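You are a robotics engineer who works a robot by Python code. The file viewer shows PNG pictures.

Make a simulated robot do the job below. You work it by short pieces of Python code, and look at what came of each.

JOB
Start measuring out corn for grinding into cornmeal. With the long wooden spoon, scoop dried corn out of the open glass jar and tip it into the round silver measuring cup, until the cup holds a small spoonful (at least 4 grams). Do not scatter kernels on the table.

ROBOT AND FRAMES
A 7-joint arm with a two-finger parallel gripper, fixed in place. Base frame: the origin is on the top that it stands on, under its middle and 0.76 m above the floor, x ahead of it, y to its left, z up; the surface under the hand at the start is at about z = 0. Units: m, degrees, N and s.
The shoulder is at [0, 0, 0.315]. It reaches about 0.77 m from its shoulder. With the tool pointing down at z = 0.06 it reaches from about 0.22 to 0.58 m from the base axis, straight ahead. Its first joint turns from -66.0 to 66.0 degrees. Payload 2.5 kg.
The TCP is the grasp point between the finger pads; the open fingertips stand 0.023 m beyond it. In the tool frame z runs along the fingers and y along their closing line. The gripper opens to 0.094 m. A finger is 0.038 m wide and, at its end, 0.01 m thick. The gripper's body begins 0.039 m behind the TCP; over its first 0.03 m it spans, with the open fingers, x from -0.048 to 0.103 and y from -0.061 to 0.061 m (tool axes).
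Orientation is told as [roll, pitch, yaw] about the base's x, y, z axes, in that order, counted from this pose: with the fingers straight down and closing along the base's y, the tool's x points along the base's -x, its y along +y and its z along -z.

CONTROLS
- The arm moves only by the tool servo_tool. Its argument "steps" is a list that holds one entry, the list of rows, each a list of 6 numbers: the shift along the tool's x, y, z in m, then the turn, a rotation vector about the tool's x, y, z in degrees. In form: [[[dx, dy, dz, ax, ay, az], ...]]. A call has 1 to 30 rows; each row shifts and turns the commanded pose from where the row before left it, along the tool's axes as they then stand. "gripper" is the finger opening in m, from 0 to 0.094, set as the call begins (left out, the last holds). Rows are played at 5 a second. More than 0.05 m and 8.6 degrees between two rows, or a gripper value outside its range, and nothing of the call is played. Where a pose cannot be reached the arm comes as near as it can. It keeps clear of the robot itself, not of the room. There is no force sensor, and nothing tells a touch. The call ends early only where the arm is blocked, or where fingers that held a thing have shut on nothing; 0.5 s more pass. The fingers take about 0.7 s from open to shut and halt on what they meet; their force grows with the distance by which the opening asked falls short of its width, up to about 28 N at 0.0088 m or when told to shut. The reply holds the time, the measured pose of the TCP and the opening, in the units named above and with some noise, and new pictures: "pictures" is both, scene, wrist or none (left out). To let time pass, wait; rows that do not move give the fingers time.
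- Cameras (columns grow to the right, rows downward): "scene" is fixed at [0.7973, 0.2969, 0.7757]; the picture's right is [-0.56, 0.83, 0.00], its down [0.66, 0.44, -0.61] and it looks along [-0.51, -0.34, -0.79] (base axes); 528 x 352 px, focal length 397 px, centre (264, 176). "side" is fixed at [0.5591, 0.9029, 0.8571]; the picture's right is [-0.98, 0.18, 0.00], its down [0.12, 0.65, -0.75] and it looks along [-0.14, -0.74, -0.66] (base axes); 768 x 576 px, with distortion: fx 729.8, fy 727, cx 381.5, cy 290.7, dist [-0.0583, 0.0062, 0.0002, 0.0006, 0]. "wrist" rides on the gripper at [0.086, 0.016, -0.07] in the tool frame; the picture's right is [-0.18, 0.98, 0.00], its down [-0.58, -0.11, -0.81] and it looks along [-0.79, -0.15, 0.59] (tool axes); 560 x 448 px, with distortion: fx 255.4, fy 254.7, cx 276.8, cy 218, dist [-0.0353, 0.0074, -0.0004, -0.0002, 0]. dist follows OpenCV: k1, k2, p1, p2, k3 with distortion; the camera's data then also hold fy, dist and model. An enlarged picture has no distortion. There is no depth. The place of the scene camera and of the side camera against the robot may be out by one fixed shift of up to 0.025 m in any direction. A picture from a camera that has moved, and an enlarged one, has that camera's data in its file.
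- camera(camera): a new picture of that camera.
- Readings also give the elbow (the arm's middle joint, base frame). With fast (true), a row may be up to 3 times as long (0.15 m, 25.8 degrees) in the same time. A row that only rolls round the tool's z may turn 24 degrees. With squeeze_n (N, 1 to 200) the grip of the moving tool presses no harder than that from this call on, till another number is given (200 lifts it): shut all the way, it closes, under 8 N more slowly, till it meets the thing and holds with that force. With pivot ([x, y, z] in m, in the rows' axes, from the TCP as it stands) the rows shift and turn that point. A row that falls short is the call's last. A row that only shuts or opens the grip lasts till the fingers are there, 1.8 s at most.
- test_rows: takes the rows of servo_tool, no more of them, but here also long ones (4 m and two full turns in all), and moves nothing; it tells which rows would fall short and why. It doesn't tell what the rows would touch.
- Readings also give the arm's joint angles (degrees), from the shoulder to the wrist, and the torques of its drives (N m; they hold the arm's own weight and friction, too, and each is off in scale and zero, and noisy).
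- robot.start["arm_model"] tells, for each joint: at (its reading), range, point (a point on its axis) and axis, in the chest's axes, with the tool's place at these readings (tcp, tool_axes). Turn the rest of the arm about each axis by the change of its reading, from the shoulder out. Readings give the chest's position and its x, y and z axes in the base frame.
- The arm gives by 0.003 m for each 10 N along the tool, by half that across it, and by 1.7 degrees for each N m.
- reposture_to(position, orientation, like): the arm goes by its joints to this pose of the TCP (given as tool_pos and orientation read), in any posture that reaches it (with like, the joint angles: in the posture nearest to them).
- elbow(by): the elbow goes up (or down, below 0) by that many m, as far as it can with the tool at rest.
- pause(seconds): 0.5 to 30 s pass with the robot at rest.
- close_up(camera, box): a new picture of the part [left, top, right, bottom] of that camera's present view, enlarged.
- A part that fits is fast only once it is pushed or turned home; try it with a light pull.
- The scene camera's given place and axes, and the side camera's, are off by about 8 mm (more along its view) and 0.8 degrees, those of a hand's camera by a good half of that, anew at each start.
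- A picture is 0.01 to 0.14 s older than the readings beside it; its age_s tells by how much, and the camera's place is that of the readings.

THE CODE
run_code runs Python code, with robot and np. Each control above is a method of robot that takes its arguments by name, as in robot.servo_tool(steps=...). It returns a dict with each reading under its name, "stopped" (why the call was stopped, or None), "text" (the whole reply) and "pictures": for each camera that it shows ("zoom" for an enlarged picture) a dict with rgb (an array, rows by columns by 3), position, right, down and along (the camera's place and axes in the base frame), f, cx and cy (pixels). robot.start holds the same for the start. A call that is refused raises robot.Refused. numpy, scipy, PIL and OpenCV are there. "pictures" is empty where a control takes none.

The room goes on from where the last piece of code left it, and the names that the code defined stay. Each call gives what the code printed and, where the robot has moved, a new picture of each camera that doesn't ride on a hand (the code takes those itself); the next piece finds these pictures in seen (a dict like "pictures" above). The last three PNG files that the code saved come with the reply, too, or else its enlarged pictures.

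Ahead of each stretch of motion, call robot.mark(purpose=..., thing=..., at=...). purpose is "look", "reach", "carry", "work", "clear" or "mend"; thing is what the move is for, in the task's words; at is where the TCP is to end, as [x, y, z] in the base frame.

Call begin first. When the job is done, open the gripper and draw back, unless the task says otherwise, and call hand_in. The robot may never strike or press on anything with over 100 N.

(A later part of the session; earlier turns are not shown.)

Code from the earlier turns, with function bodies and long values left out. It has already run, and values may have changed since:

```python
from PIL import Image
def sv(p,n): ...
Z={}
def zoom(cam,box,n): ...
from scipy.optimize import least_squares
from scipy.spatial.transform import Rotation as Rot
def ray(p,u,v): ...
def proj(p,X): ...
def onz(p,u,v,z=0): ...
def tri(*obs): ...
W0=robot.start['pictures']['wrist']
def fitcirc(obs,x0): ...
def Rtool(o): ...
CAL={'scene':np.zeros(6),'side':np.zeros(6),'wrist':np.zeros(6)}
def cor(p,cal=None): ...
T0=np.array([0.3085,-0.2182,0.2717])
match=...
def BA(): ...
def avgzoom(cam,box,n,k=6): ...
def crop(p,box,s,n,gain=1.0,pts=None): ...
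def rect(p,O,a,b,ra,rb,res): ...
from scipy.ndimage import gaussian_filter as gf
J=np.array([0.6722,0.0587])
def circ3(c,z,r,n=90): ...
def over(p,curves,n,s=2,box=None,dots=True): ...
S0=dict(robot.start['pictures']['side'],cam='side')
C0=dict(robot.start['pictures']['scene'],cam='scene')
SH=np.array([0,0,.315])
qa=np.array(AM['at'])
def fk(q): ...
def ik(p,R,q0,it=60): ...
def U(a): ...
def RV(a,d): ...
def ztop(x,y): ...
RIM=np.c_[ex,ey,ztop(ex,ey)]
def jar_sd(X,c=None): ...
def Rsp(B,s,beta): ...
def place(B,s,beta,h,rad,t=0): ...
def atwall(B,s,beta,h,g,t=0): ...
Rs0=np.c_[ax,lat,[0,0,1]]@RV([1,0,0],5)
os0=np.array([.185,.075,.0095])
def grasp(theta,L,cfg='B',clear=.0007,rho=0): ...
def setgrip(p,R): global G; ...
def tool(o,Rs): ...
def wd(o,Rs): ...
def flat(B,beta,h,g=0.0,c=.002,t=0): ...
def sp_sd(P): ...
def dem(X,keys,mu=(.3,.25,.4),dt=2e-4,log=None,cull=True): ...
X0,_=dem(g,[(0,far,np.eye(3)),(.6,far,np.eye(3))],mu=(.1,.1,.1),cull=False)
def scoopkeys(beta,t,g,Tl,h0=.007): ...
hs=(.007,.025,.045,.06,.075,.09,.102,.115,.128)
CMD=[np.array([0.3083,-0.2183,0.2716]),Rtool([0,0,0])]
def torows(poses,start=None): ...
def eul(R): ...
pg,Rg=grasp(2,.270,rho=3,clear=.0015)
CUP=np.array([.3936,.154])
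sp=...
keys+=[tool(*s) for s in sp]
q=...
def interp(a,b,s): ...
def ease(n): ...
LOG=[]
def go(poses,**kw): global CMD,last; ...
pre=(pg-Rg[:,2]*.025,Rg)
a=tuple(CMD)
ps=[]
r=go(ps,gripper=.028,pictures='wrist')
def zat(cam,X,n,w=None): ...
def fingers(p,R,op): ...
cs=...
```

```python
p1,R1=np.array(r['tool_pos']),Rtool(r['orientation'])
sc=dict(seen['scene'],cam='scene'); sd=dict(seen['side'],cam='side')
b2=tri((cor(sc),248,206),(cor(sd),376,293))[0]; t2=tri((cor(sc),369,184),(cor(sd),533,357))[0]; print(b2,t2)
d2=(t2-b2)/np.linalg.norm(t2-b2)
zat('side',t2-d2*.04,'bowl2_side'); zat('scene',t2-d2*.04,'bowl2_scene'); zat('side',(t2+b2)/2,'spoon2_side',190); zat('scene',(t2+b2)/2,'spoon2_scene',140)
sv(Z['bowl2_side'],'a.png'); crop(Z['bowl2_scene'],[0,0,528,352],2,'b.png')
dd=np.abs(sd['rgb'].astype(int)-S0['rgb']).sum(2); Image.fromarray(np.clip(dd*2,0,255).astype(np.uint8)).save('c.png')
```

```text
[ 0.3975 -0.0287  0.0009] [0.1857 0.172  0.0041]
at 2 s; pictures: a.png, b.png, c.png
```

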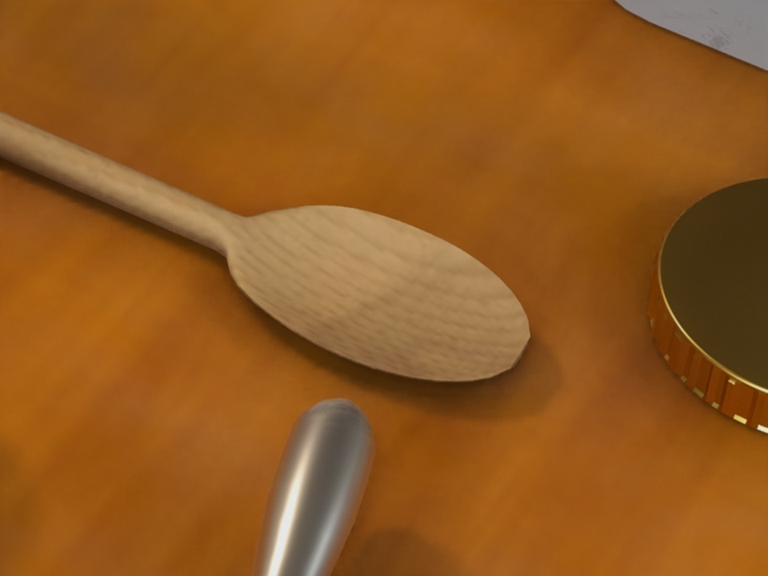

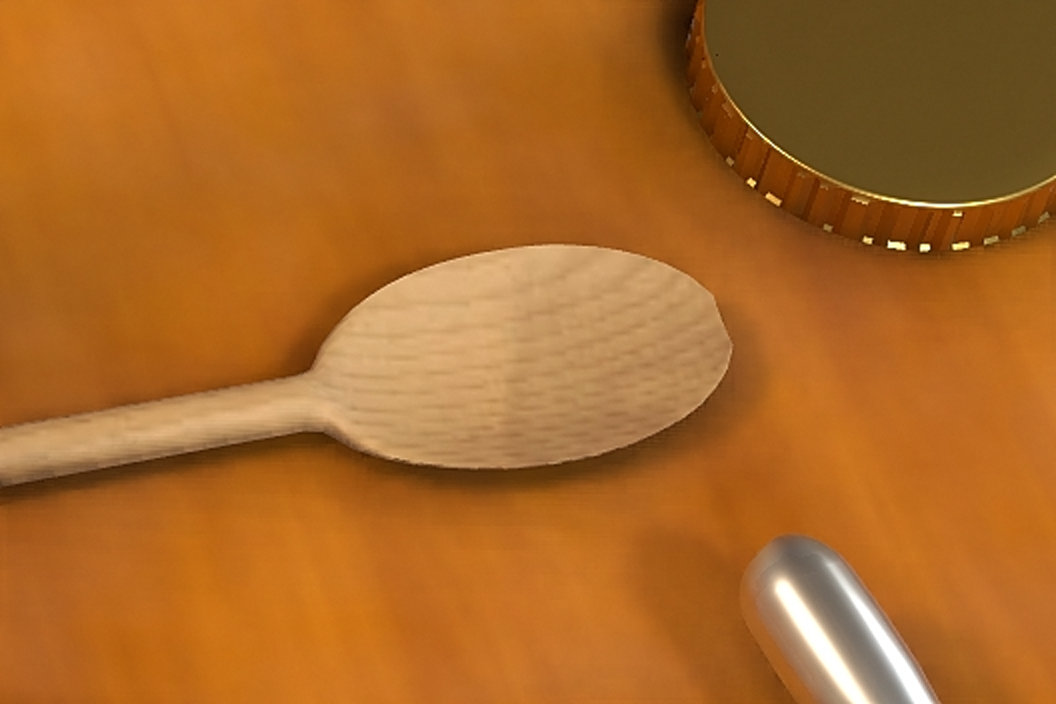

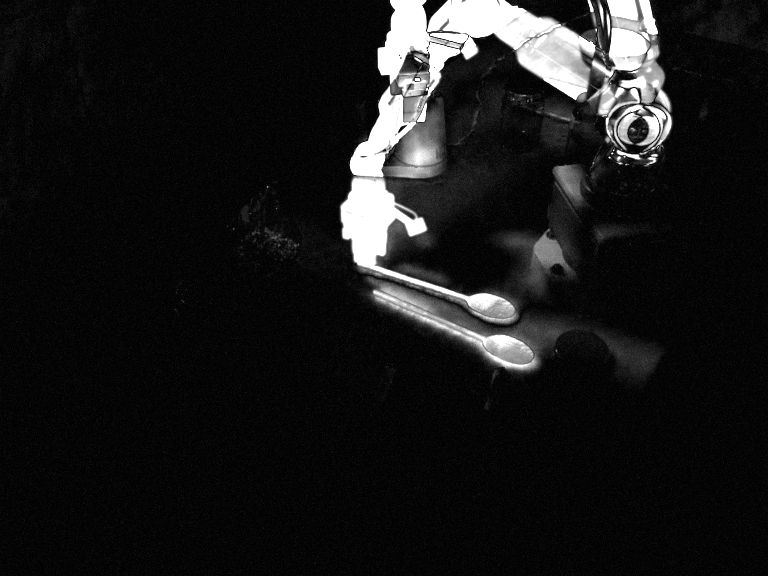

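```python
Z['W0']=W0; R0=Rtool([0,0,0])
known=[('g_side',382,495,T0+[0,.0564,-.0224],.6),('g_side',243,333,T0+[.018,-.047,-.023],1.2),
       ('g_scene',333.5,295.5,T0+[0,.0564,-.0224],.6),('g_scene',163.5,218,T0+[0,-.047,-.023],1.2),
       ('pg_side',345.3,322.3,p1+R1@[0,.0233,.0224],.5),('pg_scene',273.5,218.8,p1+R1@[0,.0233,.0224],.5),
       ('w1',233.3,156.3,p1+R1@[.0175,-.0139,.0225],.6),('w1',295.3,146.8,p1+R1@[.0175,.0139,.0225],.6),('w1',253.3,205.8,p1+R1@[-.0175,-.0139,.0225],.8),
       ('W0',170,166,T0+R0@[.0175,-.047,.0225],.6),('W0',369,137,T0+R0@[.0175,.047,.0225],.6)]
match+=[([('pg_side',419,491),('pg_scene',397,288),('w1',379,57)],0.0067,.5),
        ([('bowl2_side',530,337),('bowl2_scene',356.5,147.5)],None,.6),([('bowl2_side',512,368),('bowl2_scene',366.3,172.5)],None,.6)]
cal,rr=BA(); CAL.update(cal)
P=rr.x[21+16:].reshape(-1,3); butt=P[-3]; tip=(P[-1]+P[-2])/2
ax=(tip-butt); ax[2]=0; print(np.linalg.norm(ax)); ax/=np.linalg.norm(ax); lat=np.cross([0,0,1],ax); AZ=np.degrees(np.arctan2(ax[1],ax[0])); print(AZ,tip)
O=np.r_[tip[:2],.0067]
ims=[rect(cor(Z[n]),O,ax,-lat,(-.31,.01),(-.035,.035),.00025) for n in('spoon2_side','spoon2_scene','w1')]
for im in ims: im[140,::4]=(0,0,255)
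Image.fromarray(np.vstack(ims)).save('b.png')
zs=np.arange(-.004,.02,.00025); S=[]
for z in zs:
    O=np.r_[tip[:2],z]; ab=[]
    for n in('bowl2_side','bowl2_scene'):
        a=rect(cor(Z[n]),O,ax,-lat,(-.1,.01),(-.035,.035),.0002).astype(float).mean(2); ab.append(gf(a,1.5)-gf(a,6))
    a,b=ab; S.append(gf(a*b,12)/np.sqrt(gf(a*a,12)*gf(b*b,12)))
S=np.array(S); D=zs[S.argmax(0)]
np.set_printoptions(linewidth=200); print(np.round(D[50:301:25,100:501:25]*1000,1))
```

```text
scene [-0.0089 -0.012  -0.0157] [ 0.1222 -0.1054 -0.2241]
side [-0.003  -0.0037 -0.0165] [-0.3219 -0.2374 -0.1085]
wrist [-0.001  -0.0021 -0.003 ] [1.0372 0.7785 0.0986]
cost 37.83198472675247 max 3.8434821551804115 207
jar [0.6711 0.0596 0.1319 0.0381]
cup [0.392  0.1552 0.0533 0.0397]
cupb [0.3919 0.1553 0.0013 0.035 ]
ring [ 0.0001 -0.0001  0.201   0.0598]
[[ 0.3201  0.2671  0.0407]
 [ 0.2606  0.3014  0.029 ]
 [ 0.6737  0.1056  0.1016]
 [ 0.6736  0.1063  0.0701]
 [ 0.1809  0.0721  0.0133]
 [ 0.1873  0.0805  0.0114]
 [ 0.4135 -0.1042  0.0064]
 [ 0.0412  0.1122 -0.0001]
 [ 0.1107  0.0483  0.0003]
 [ 0.3185 -0.1543  0.3049]
 [ 0.2985 -0.1543  0.3053]
 [ 0.3991 -0.0254  0.0063]
 [ 0.1809  0.1701  0.0066]
 [ 0.1885  0.1784  0.0049]]
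0.2930011998981391
137.03844009635395 [0.1847 0.1742 0.0057]
[[ 3.   4.8  5.   5.   5.   4.5  4.   3.3  2.3  1.3 -0.2 18.  19.8 19.8 16.3 12.  13.8]
 [ 4.   4.5  4.8  5.   5.   5.  -4.  -3.  -2.7 -1.5 -0.2  2.5 -1.2 19.8 19.5 14.3 14.8]
 [ 3.8  4.   4.8  5.3 -3.8 -4.  -4.  -4.  -4.  -3.2 -2.5 -1.2 -1.  -1.2 19.3 14.3 11.5]
 [ 3.8  4.  19.8 17.5 -4.  -4.  -4.  -4.  -4.  -4.  -4.  -3.2 -1.5 -1.  17.3 13.  10.8]
 [ 4.  19.8 19.5 11.8 -4.  -4.  13.3 19.  17.8 17.  16.8 -3.5 -2.7 -1.2 -0.2 10.3  9.8]
 [15.3 14.8 19.8 15.5 16.5 16.5 14.  19.8 19.3  9.3  8.8 -4.  -3.5  9.3  9.5  6.5  6.3]
 [ 6.3 19.  16.8 12.5 13.5 12.  10.3  8.3  9.   8.5  9.   9.   8.8  8.5  7.8  4.5  5.8]
 [ 5.5  5.8 19.5 13.5 11.  10.8 10.   9.8  3.3  4.  -4.  19.8 19.  18.3  2.5  3.3  4.3]
 [ 6.3  8.  19.8 17.3  6.8  4.5 -4.  -4.  -4.  -3.  -2.  -1.   0.3  1.3  2.   2.5  3. ]
 [ 7.5 10.3 14.  19.8 19.3 16.  14.5 -4.  -4.  -2.7 -1.7 -1.  -0.2  0.8  1.5  2.3 11. ]
 [ 9.5 13.  18.3 -3.2 -4.  17.3 -4.  -3.8 -3.  -2.2 -1.7 -1.  -0.2  0.8  2.  -3.5 19. ]]
at 2 s; pictures: b.png
```

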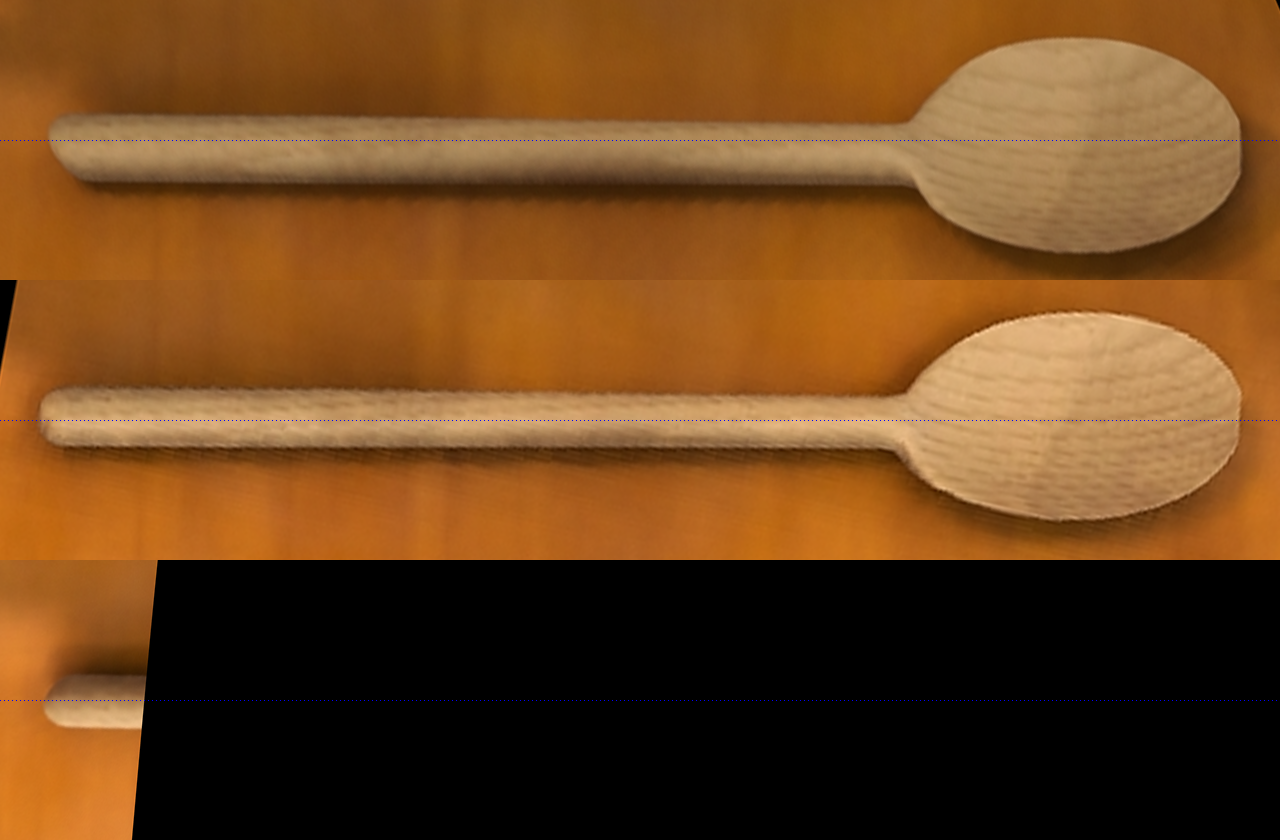

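```python
print([(n,Z[n]['age_s']) for n in('w1','pg_side','pg_scene','bowl2_side','bowl2_scene','spoon2_side','spoon2_scene')])
r=robot.pause(seconds=0.5); print(r['time'],r['tool_pos'],r['orientation'])
zat('side',t2-d2*.04,'bowl3_side'); zat('scene',t2-d2*.04,'bowl3_scene'); zat('side',(t2+b2)/2,'spoon3_side',190); zat('scene',(t2+b2)/2,'spoon3_scene',140)
Z['w3']=dict(robot.camera(camera='wrist')['pictures']['wrist'],cam='wrist')
O=np.r_[tip[:2],.0067]
ims=[rect(cor(Z[n]),O,ax,-lat,(-.31,.01),(-.035,.035),.00025) for n in('spoon3_side','spoon3_scene','w3')]
for im in ims: im[140,::4]=(0,0,255)
Image.fromarray(np.vstack(ims)).save('b.png')
```

```text
[('w1', 0.033), ('pg_side', 0.089), ('pg_scene', 0.113), ('bowl2_side', 0.089), ('bowl2_scene', 0.113), ('spoon2_side', 0.089), ('spoon2_scene', 0.113)]
3.0 [0.3966, -0.0939, 0.05] [3.0, 1.8, -38.2]
code10:7: RuntimeWarning: overflow encountered in cast
  uv=proj(p,X.reshape(-1,3)).reshape(*A.shape,2).astype(np.float32)
at 3 s; pictures: scene, side, b.png
```

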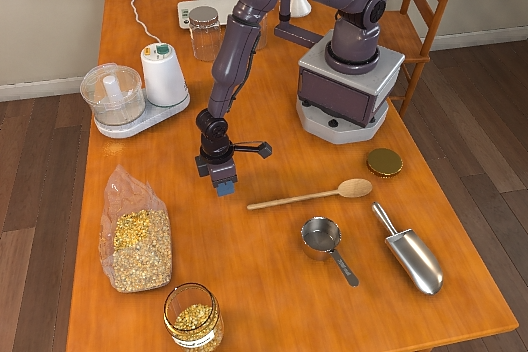

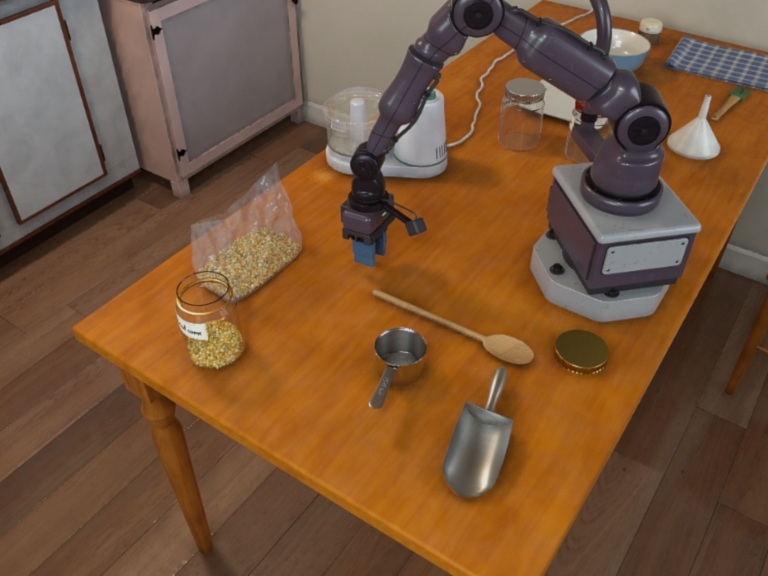

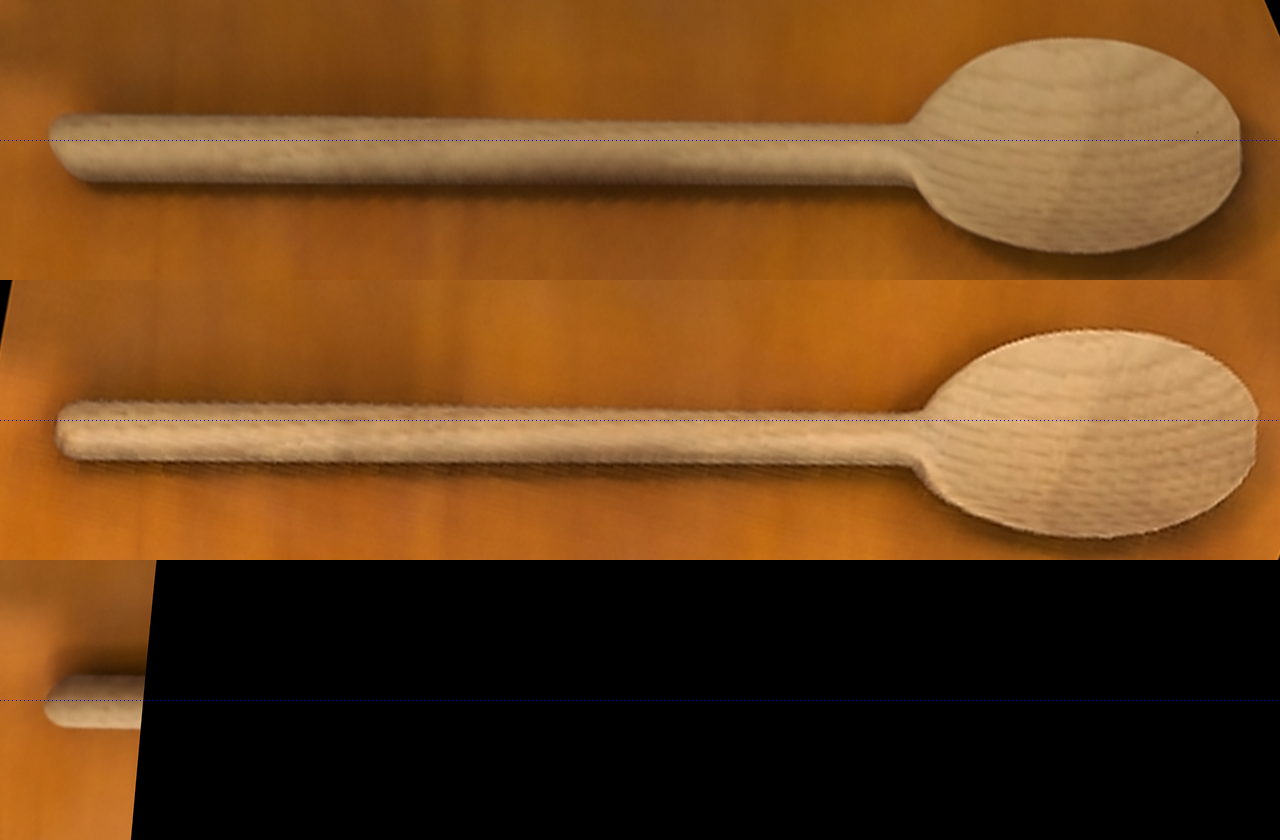

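```python
rs=[robot.camera(camera='scene') for i in range(4)]; print([ (x.get('time'),x.get('tool_pos'),x.get('orientation')) for x in rs]); print(rs[0]['text'])
print(fk(r['joint angles'])[0],eul(fk(r['joint angles'])[1]),CMD[0],eul(CMD[1]))
zat('side',pg,'pg_side'); zat('scene',pg,'pg_scene')
crop(Z['pg_side'],[250,220,550,540],3,'a.png'); crop(Z['pg_scene'],[190,130,490,340],4,'b.png'); crop(Z['bowl3_scene'],[140,100,420,270],4,'c.png')
```

```text
[(None, None, None), (None, None, None), (None, None, None), (None, None, None)]
taken
[ 0.3971 -0.0948  0.0489] [  2.94     1.9175 -38.231 ] [ 0.3972 -0.0945  0.0501] [  3.0017   1.9975 -38.0353]
at 3 s; pictures: a.png, b.png, c.png
```

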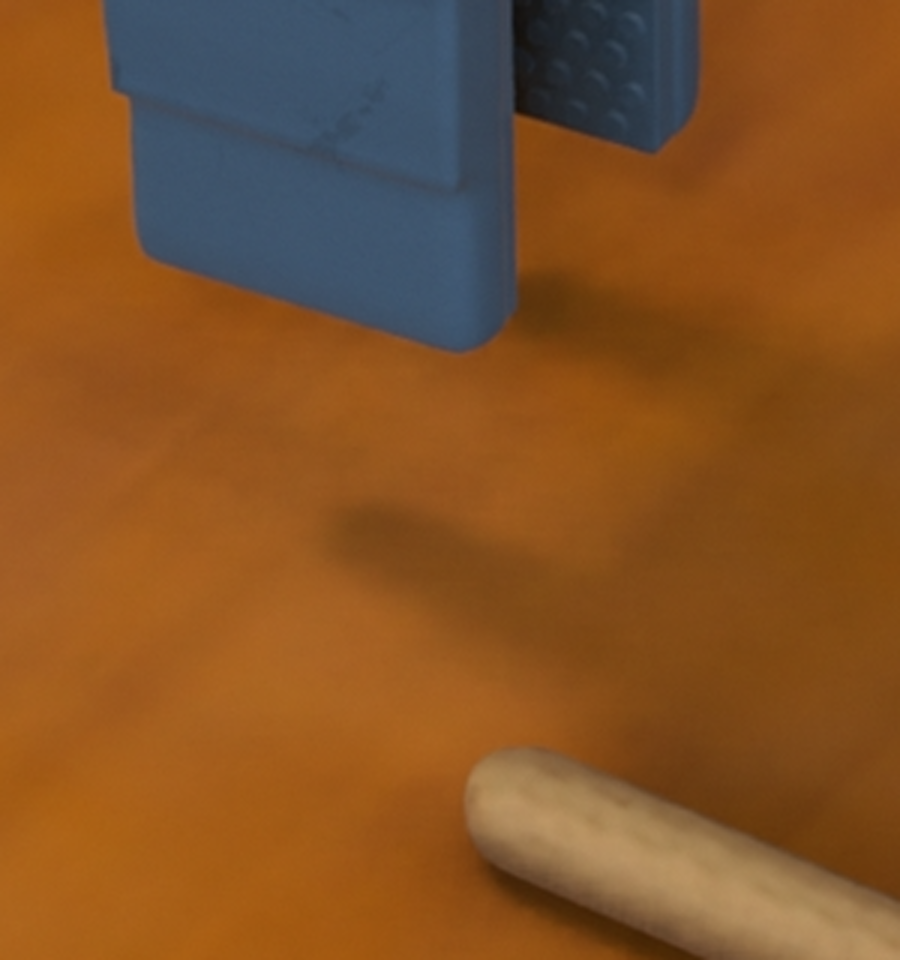

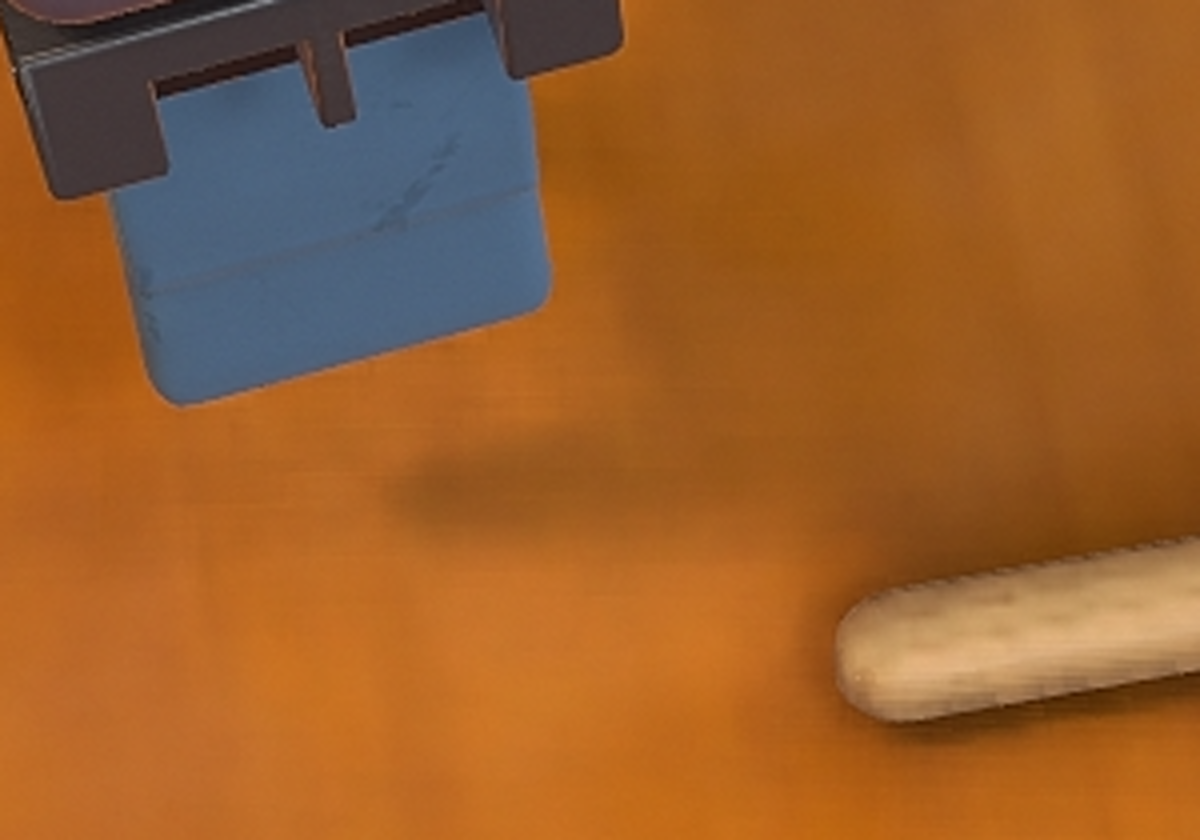

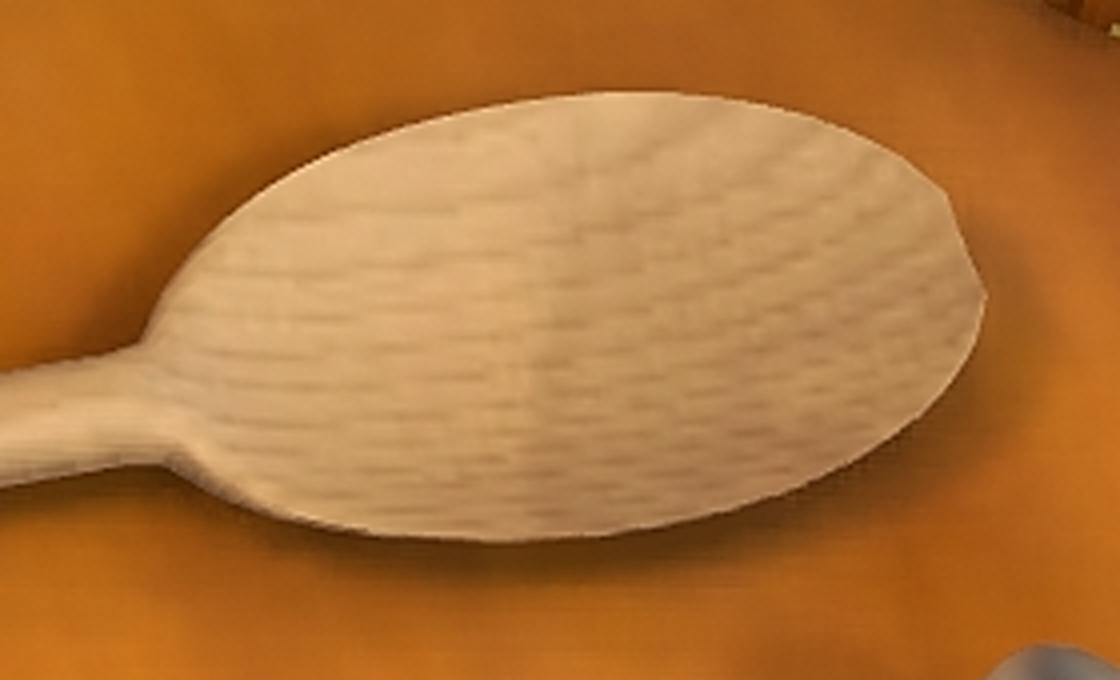

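```python
p1=np.array([.3967,-.0945,.0491]); R1=Rtool([2.98,1.88,-38.21])
known=known[:4]+[('pg_side',250+(138+468)/6-.3,220+(256+356)/6-.3,p1+R1@[0,.0233,.0224],.5),('pg_scene',190+(160+556)/8-.4,130+(414+304)/8-.4,p1+R1@[0,.0233,.0224],.5),
       ('pg_side',250+655/3-.3,220+154/3-.3,p1+R1@[.018,-.0139,.023],.6)]+known[6:]
match=match[:-3]+[([('pg_side',250+526/3,220+806/3),('pg_scene',190+903/4,130+654/4),('w1',379,57)],0.0067,.5),
        ([('bowl2_side',530,337),('bowl3_scene',140+946/4-.4,100+194/4-.4)],None,.6),([('bowl2_side',512,367),('bowl3_scene',140+987/4-.4,100+296/4-.4)],None,.6)]
cal,rr=BA(); CAL.update(cal)
P=rr.x[21+16:].reshape(-1,3); butt=P[-3]; tip=(P[-1]+P[-2])/2
ax=(tip-butt); ax[2]=0; print(np.linalg.norm(ax)); ax/=np.linalg.norm(ax); lat=np.cross([0,0,1],ax); AZ=np.degrees(np.arctan2(ax[1],ax[0])); print(AZ,tip)
O=np.r_[tip[:2],.0067]
ims=[rect(cor(Z[n]),O,ax,-lat,(-.31,.01),(-.035,.035),.00025) for n in('spoon3_side','spoon3_scene','w3')]
for im in ims: im[140,::4]=(0,0,255)
Image.fromarray(np.vstack(ims)).save('b.png')
zs=np.arange(-.004,.02,.00025); S=[]
for z in zs:
    O=np.r_[tip[:2],z]; ab=[]
    for n in('bowl3_side','bowl3_scene'):
        a=rect(cor(Z[n]),O,ax,-lat,(-.1,.01),(-.035,.035),.0002).astype(float).mean(2); ab.append(gf(a,1.5)-gf(a,6))
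    a,b=ab; S.append(gf(a*b,12)/np.sqrt(gf(a*a,12)*gf(b*b,12)))
S=np.array(S); D=zs[S.argmax(0)]
print(np.round(D[50:301:25,100:501:25]*1000,1))
```

```text
scene [-0.0069 -0.0107 -0.018 ] [ 0.3267 -0.148  -0.0996]
side [-0.001  -0.005  -0.0142] [-0.4438 -0.1659  0.0375]
wrist [ 0.0006 -0.0017 -0.0071] [0.8642 0.3466 0.0209]
cost 29.682991993001004 max 3.2485090222006643 210
jar [0.6721 0.0595 0.1329 0.0381]
cup [0.3928 0.1546 0.0526 0.0397]
cupb [0.3927 0.1547 0.0012 0.0354]
ring [-0.      0.      0.2003  0.0598]
[[ 0.321   0.2663  0.0395]
 [ 0.2613  0.3007  0.0275]
 [ 0.6747  0.1052  0.1024]
 [ 0.6746  0.1058  0.0707]
 [ 0.1808  0.0712  0.0117]
 [ 0.1871  0.0796  0.0097]
 [ 0.4138 -0.1046  0.0062]
 [ 0.0419  0.1123 -0.0002]
 [ 0.1113  0.0485  0.0002]
 [ 0.3183 -0.1548  0.3044]
 [ 0.2983 -0.1548  0.3047]
 [ 0.3993 -0.0224  0.0068]
 [ 0.1849  0.1758  0.0114]
 [ 0.1928  0.1842  0.0101]]
0.2919192517825717
136.11446668611137 [0.1889 0.18   0.0108]
[[-1.5 11.3 12.3 12.8 13.  13.3 13.3 13.5 13.3 13.3 13.  12.8 12.5 13.3 12.3 11.  12.5]
 [10.3 11.  11.8 12.5 13.  13.  13.3 13.3 13.3 13.  13.  12.3 13.3 14.  13.8 13.  11.8]
 [10.  10.5 11.3 12.  12.8  9.   9.   9.   8.8  9.8  9.8 10.5 17.8 14.3 13.3 13.  12.5]
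 [ 9.8 10.  10.5  8.3  7.8  7.5  6.8  7.   7.   7.5  7.5  7.8  8.3  8.8 12.8 12.5 12.3]
 [10.   9.8  7.8  7.   6.5  6.   5.8  5.8  5.8  6.   6.3  6.5  7.3  7.8  8.8 11.8 11.5]
 [10.3  8.5  6.3  6.   5.8  5.5  5.   5.3  5.3  5.3  5.5  6.   6.3  7.   7.8 10.3 10.5]
 [ 8.8  8.3  6.5  5.8  5.5  5.3  5.   5.   4.8  4.8  5.3  5.5  6.   6.8  7.8 10.  10.3]
 [ 5.   7.3  7.   6.3  5.8  5.5  5.3  5.   4.8  5.   5.3  5.8  6.3  7.5  9.   9.5  9.8]
 [ 5.8  7.   8.   6.8  5.8  5.8  5.5  5.8  5.8  6.   6.5  7.3  8.   8.5  9.   9.3  9.5]
 [ 7.3  8.   9.   2.   3.5  6.3  6.5  7.3  7.   7.3  7.8  8.   8.3  8.5  8.8  9.  -0.2]
 [ 0.3 10.3 10.5  5.5  5.   6.3  6.3  7.5  7.3  7.3  7.5  8.   8.   8.5  8.8  1.5 -0.2]]
at 3 s; pictures: b.png
```

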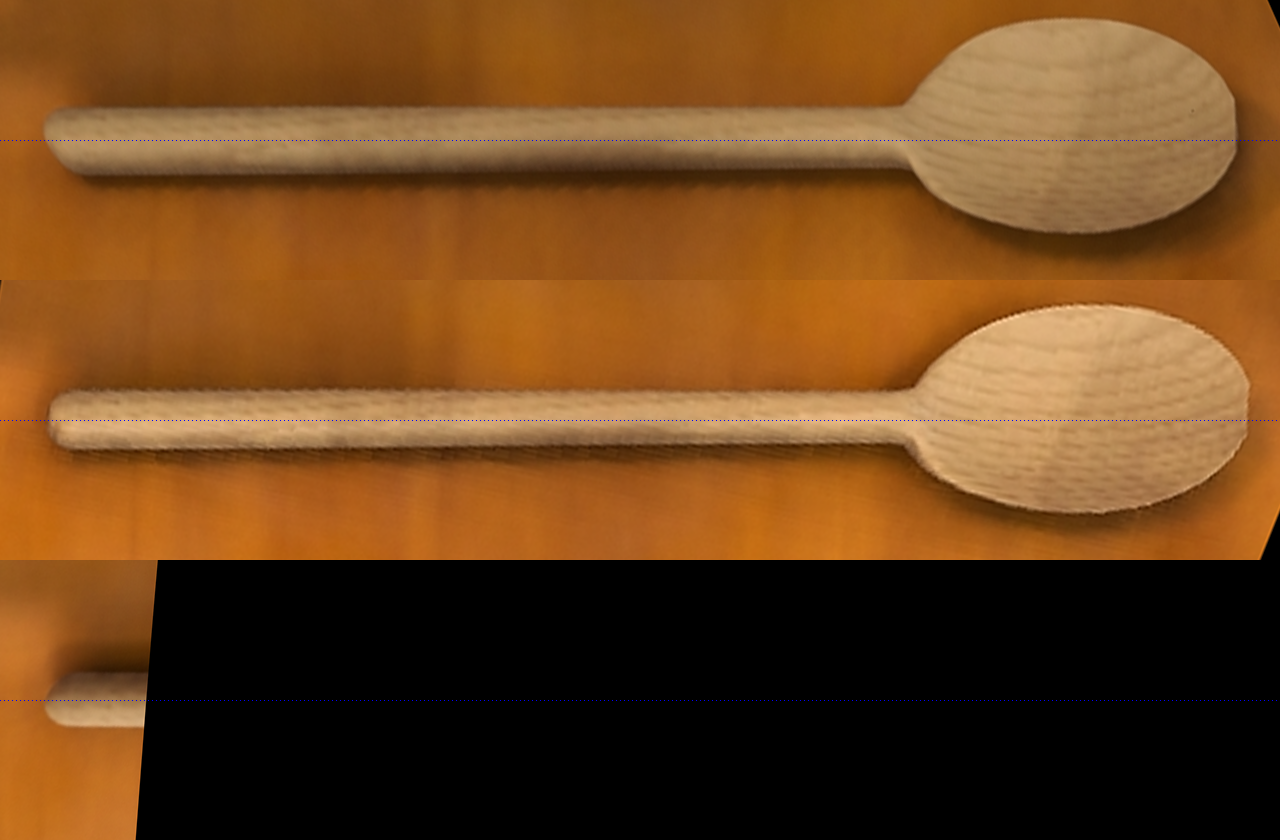

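```python
ORIG=(np.array([.1840,.0754,.0105]),141.9)
J=np.array([.6721,.0595]); CUP=np.array([.3928,.1546])
os0=np.r_[tip[:2],.0100]; Rs0=np.c_[ax,lat,[0,0,1]]@RV([1,0,0],5)
def grasp(theta,L,clear=.0007,rho=0):
    R=Rtool([0,0,AZ-180]); R=RV(ax,-rho)@RV(lat,-theta)@R
    th=np.radians(theta); h=clear+.023*np.cos(th)+.019*np.sin(th)
    g=os0-ax*L; g[2]=.0067
    return g-R[:,2]*(h-.0067)/np.cos(th),R
pg,Rg=grasp(2,.270,rho=3,clear=.0020); setgrip(pg,Rg); print(pg,eul(Rg))
robot.mark(purpose='reach',thing='long wooden spoon',at=[float(v) for v in pg])
def bez(P,s):
    P=[np.array(p,float) for p in P]
    while len(P)>1: P=[(1-s)*a+s*b for a,b in zip(P[:-1],P[1:])]
    return P[0]
a=tuple(CMD); up=pg-Rg[:,2]*.027
ps=[(bez([a[0],up,up,up,pg],s),interp(a,(pg,Rg),min(1,s*1.6))[1]) for s in ease(9)]
print(np.array([p-pg for p,_ in ps]))
r=go(ps,pictures='wrist'); Z['w4']=dict(r['pictures']['wrist'],cam='wrist'); print(fk(r['joint angles'])[0])
crop(Z['w4'],[130,0,410,280],3,'a.png'); crop(zat('side',pg,'pg2_side'),[200,150,600,480],2.5,'b.png')
```

```text
[ 0.3832 -0.0083  0.0256] [  3.0018   1.9973 -43.7808]
[[ 0.0123 -0.0764  0.0247]
 [ 0.0083 -0.053   0.0254]
 [ 0.0042 -0.0284  0.0261]
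 [ 0.0014 -0.0116  0.0259]
 [ 0.0002 -0.0039  0.0237]
 [-0.0001 -0.0015  0.0184]
 [-0.0001 -0.0007  0.0106]
 [-0.     -0.0002  0.0031]
 [ 0.      0.      0.    ]]
t 5.1 stopped None pos [0.3827, -0.0089, 0.0251] ori [2.9, 1.9, -43.8] err mm [-0.5 -0.6 -0.5] deg [-0.14  0.   -0.02] open 0.0278
  q [1.3, 53.5, -1.7, 107.5, 14.7, 19.0, 27.6] tq [0.03, -9.51, 0.08, -3.44, 0.0, -0.25, -0.04]
["joints allow a turn about the tool's z of: [190.0, -270.0]"]
[ 0.3827 -0.0082  0.026 ]
at 5 s; pictures: scene, side, a.png, b.png
```

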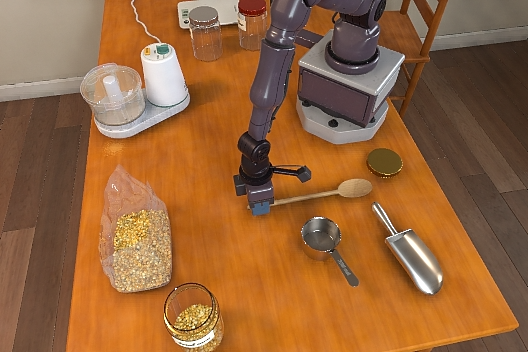

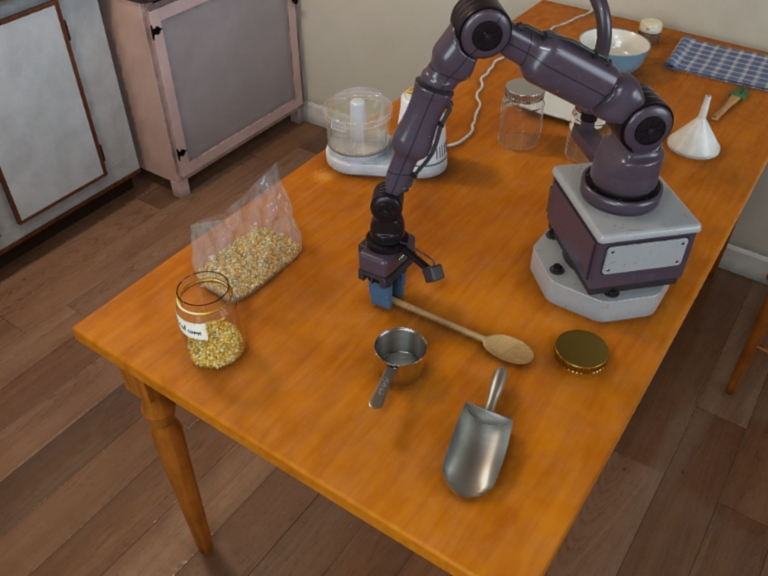

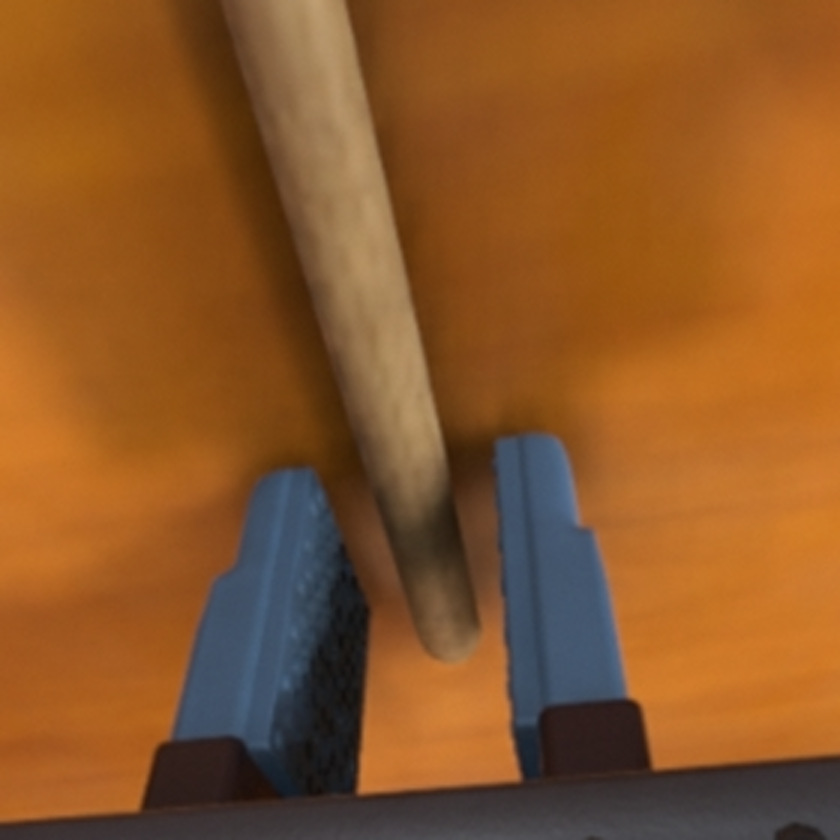

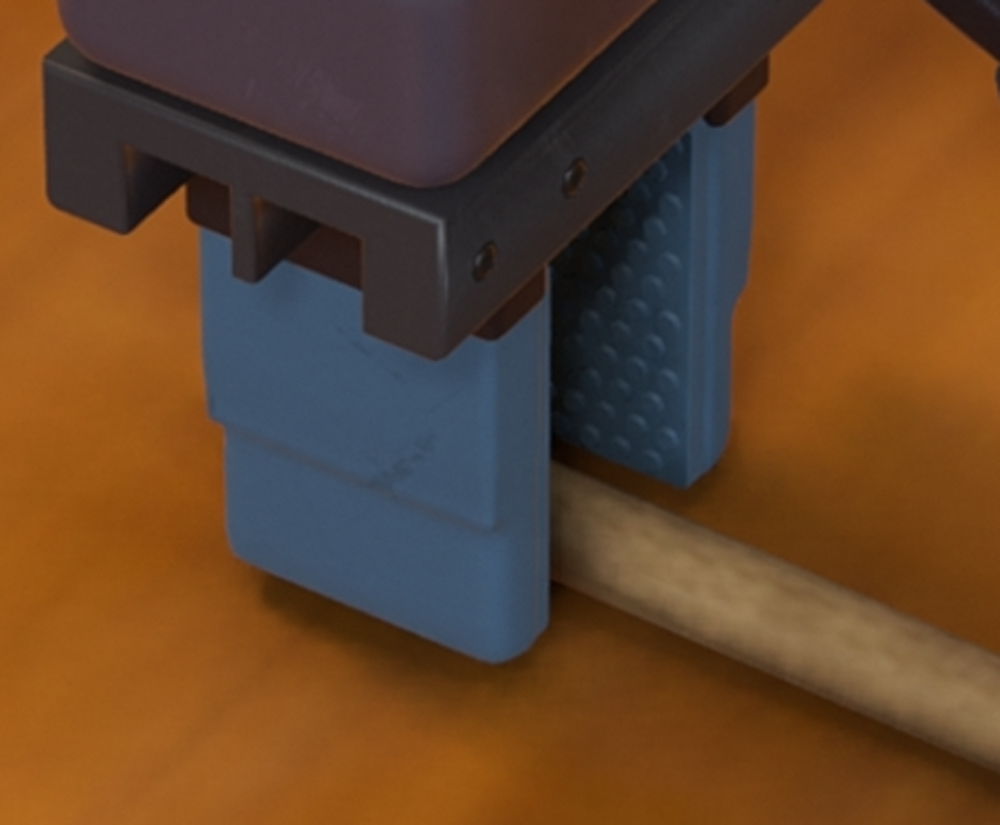

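```python
pg=pg+[0,0,-.0013]-lat*.0004; setgrip(pg,Rg)
r=go([(pg,Rg)]*4,gripper=0,pictures='wrist'); Z['w5']=dict(r['pictures']['wrist'],cam='wrist'); print(fk(r['joint angles'])[0])
def spoon_of(p,R): return p+R@G[0],R@G[1]
AXP=np.array([[x,0,-.003] for x in np.arange(-.298,-.08,.004)])
def spc(o,R): return [RIM@R.T+o,AXP@R.T+o]
crop(Z['w5'],[130,0,410,280],3,'a.png'); crop(zat('side',pg,'pg2_side'),[200,150,600,480],2.5,'b.png')
over(zat('side',os0-ax*.04,'t'),spc(os0,Rs0),'c.png',2,[100,120,640,460]);
```

```text
t 6.0 stopped None pos [0.383, -0.0078, 0.0251] ori [2.9, 1.9, -43.9] err mm [-0.5  0.2  0.8] deg [-0.14  0.   -0.12] open 0.0112
  q [1.4, 53.7, -1.6, 107.4, 14.7, 18.9, 27.6] tq [-0.64, -9.4, -0.3, -3.04, -0.14, -0.2, 0.01]
["joints allow a turn about the tool's z of: [190.0, -270.0]"]
[ 0.3828 -0.0082  0.0249]
at 6 s; pictures: scene, side, a.png, b.png, c.png
```

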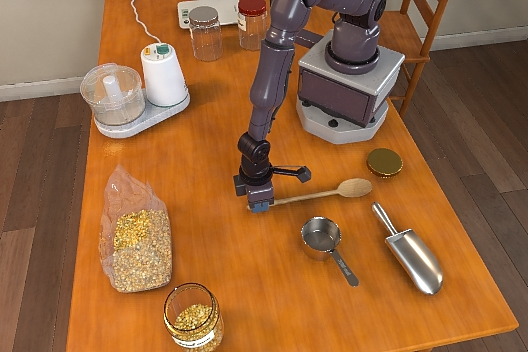

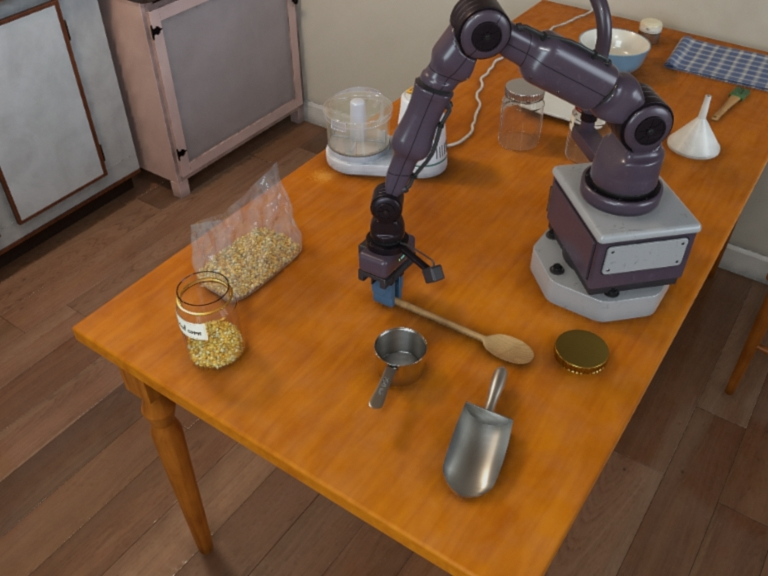

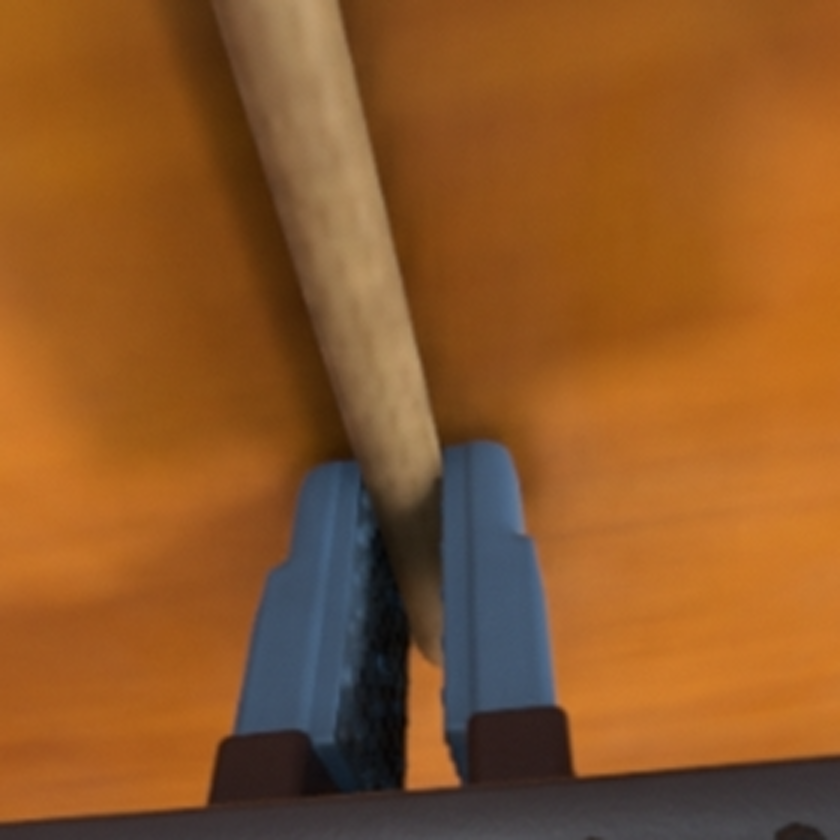

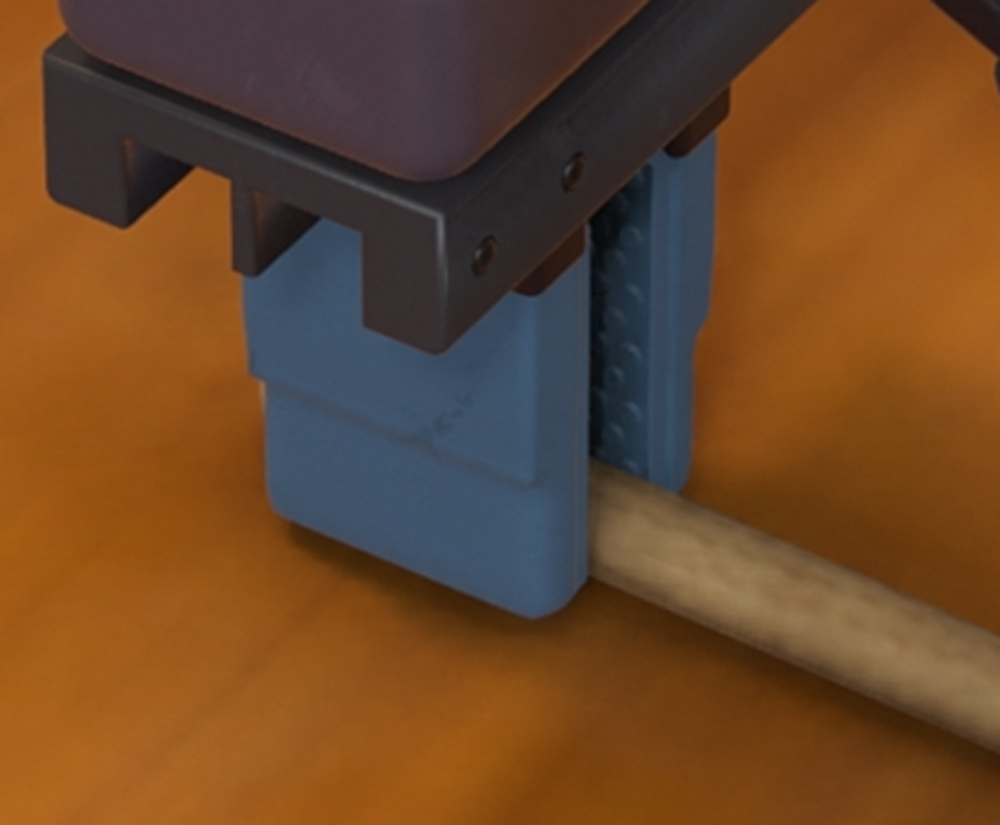

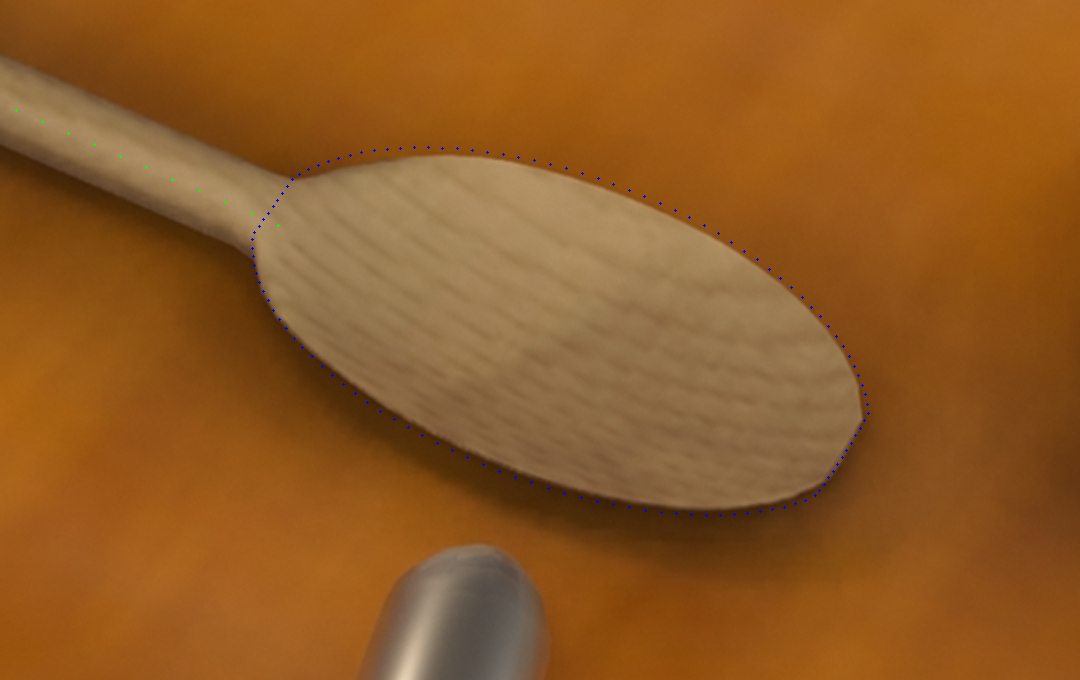

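```python
zat('side',t2-d2*.04,'bowl4_side'); zat('scene',t2-d2*.04,'bowl4_scene')
def sweep(n1,n2,O0,R,dx=0):
    zs=np.arange(-.012,.008,.0002); S=[]
    for z in zs:
        ab=[]
        for n,d in((n1,0),(n2,dx)):
            a=rect(cor(Z[n]),O0+R[:,2]*z+R[:,0]*d,R[:,0],-R[:,1],(-.1,.01),(-.035,.035),.0002).astype(float).mean(2); ab.append(gf(a,1.5)-gf(a,5))
        a,b=ab; S.append(gf(a*b,10)/np.sqrt(gf(a*a,10)*gf(b*b,10)))
    S=np.array(S); D=zs[S.argmax(0)]; X,Y=np.meshgrid(np.arange(-.1,.01,.0002),-np.arange(-.035,.035,.0002))
    m=(((X+.041)/.03)**2+(Y/.015)**2<1); x,y,z=X[m]+.041,Y[m],D[m]
    f=least_squares(lambda c:(c[0]+c[1]*x+c[2]*y+c[3]*x*x+c[4]*y*y-z)/.0003,np.zeros(5),loss='soft_l1').x
    print('corr',S.max(0)[m].mean().round(3),'z0',f[0].round(4),'pitch',np.degrees(f[1]).round(1),'roll',np.degrees(f[2]).round(1),'sag',(f[3]*.041**2).round(4),(f[4]*.026**2).round(4))
RR=np.c_[ax,lat,[0,0,1]]
for dx in(.001,.002,.003):
    sweep('bowl3_side','bowl3_scene',os0,RR,dx); sweep('bowl4_side','bowl4_scene',os0,RR,dx)
ims=[[rect(cor(Z['bowl%d_%s'%(k,c)]),os0,ax,-lat,(-.1,.01),(-.035,.035),.0002) for c in('side','scene')] for k in(3,4)]
for row in ims:
    for im in row:
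        for x,y,_ in RIM: im[int((.035-y)/.0002),int((x+.1)/.0002)]=(0,0,255)
Image.fromarray(np.vstack([np.hstack(x) for x in ims])).save('a.png')
```

```text
corr 0.915 z0 -0.0058 pitch 0.4 roll 5.0 sag 0.0043 0.0062
corr 0.914 z0 -0.0059 pitch 0.3 roll 4.4 sag 0.0042 0.0064
corr 0.686 z0 -0.0064 pitch -1.0 roll 3.9 sag 0.0058 0.0061
corr 0.692 z0 -0.0066 pitch -1.0 roll 3.3 sag 0.0057 0.0066
corr 0.457 z0 -0.006 pitch -3.6 roll 2.2 sag 0.0079 0.0063
corr 0.457 z0 -0.0061 pitch -3.6 roll 2.2 sag 0.0078 0.0058
at 6 s; pictures: a.png
```

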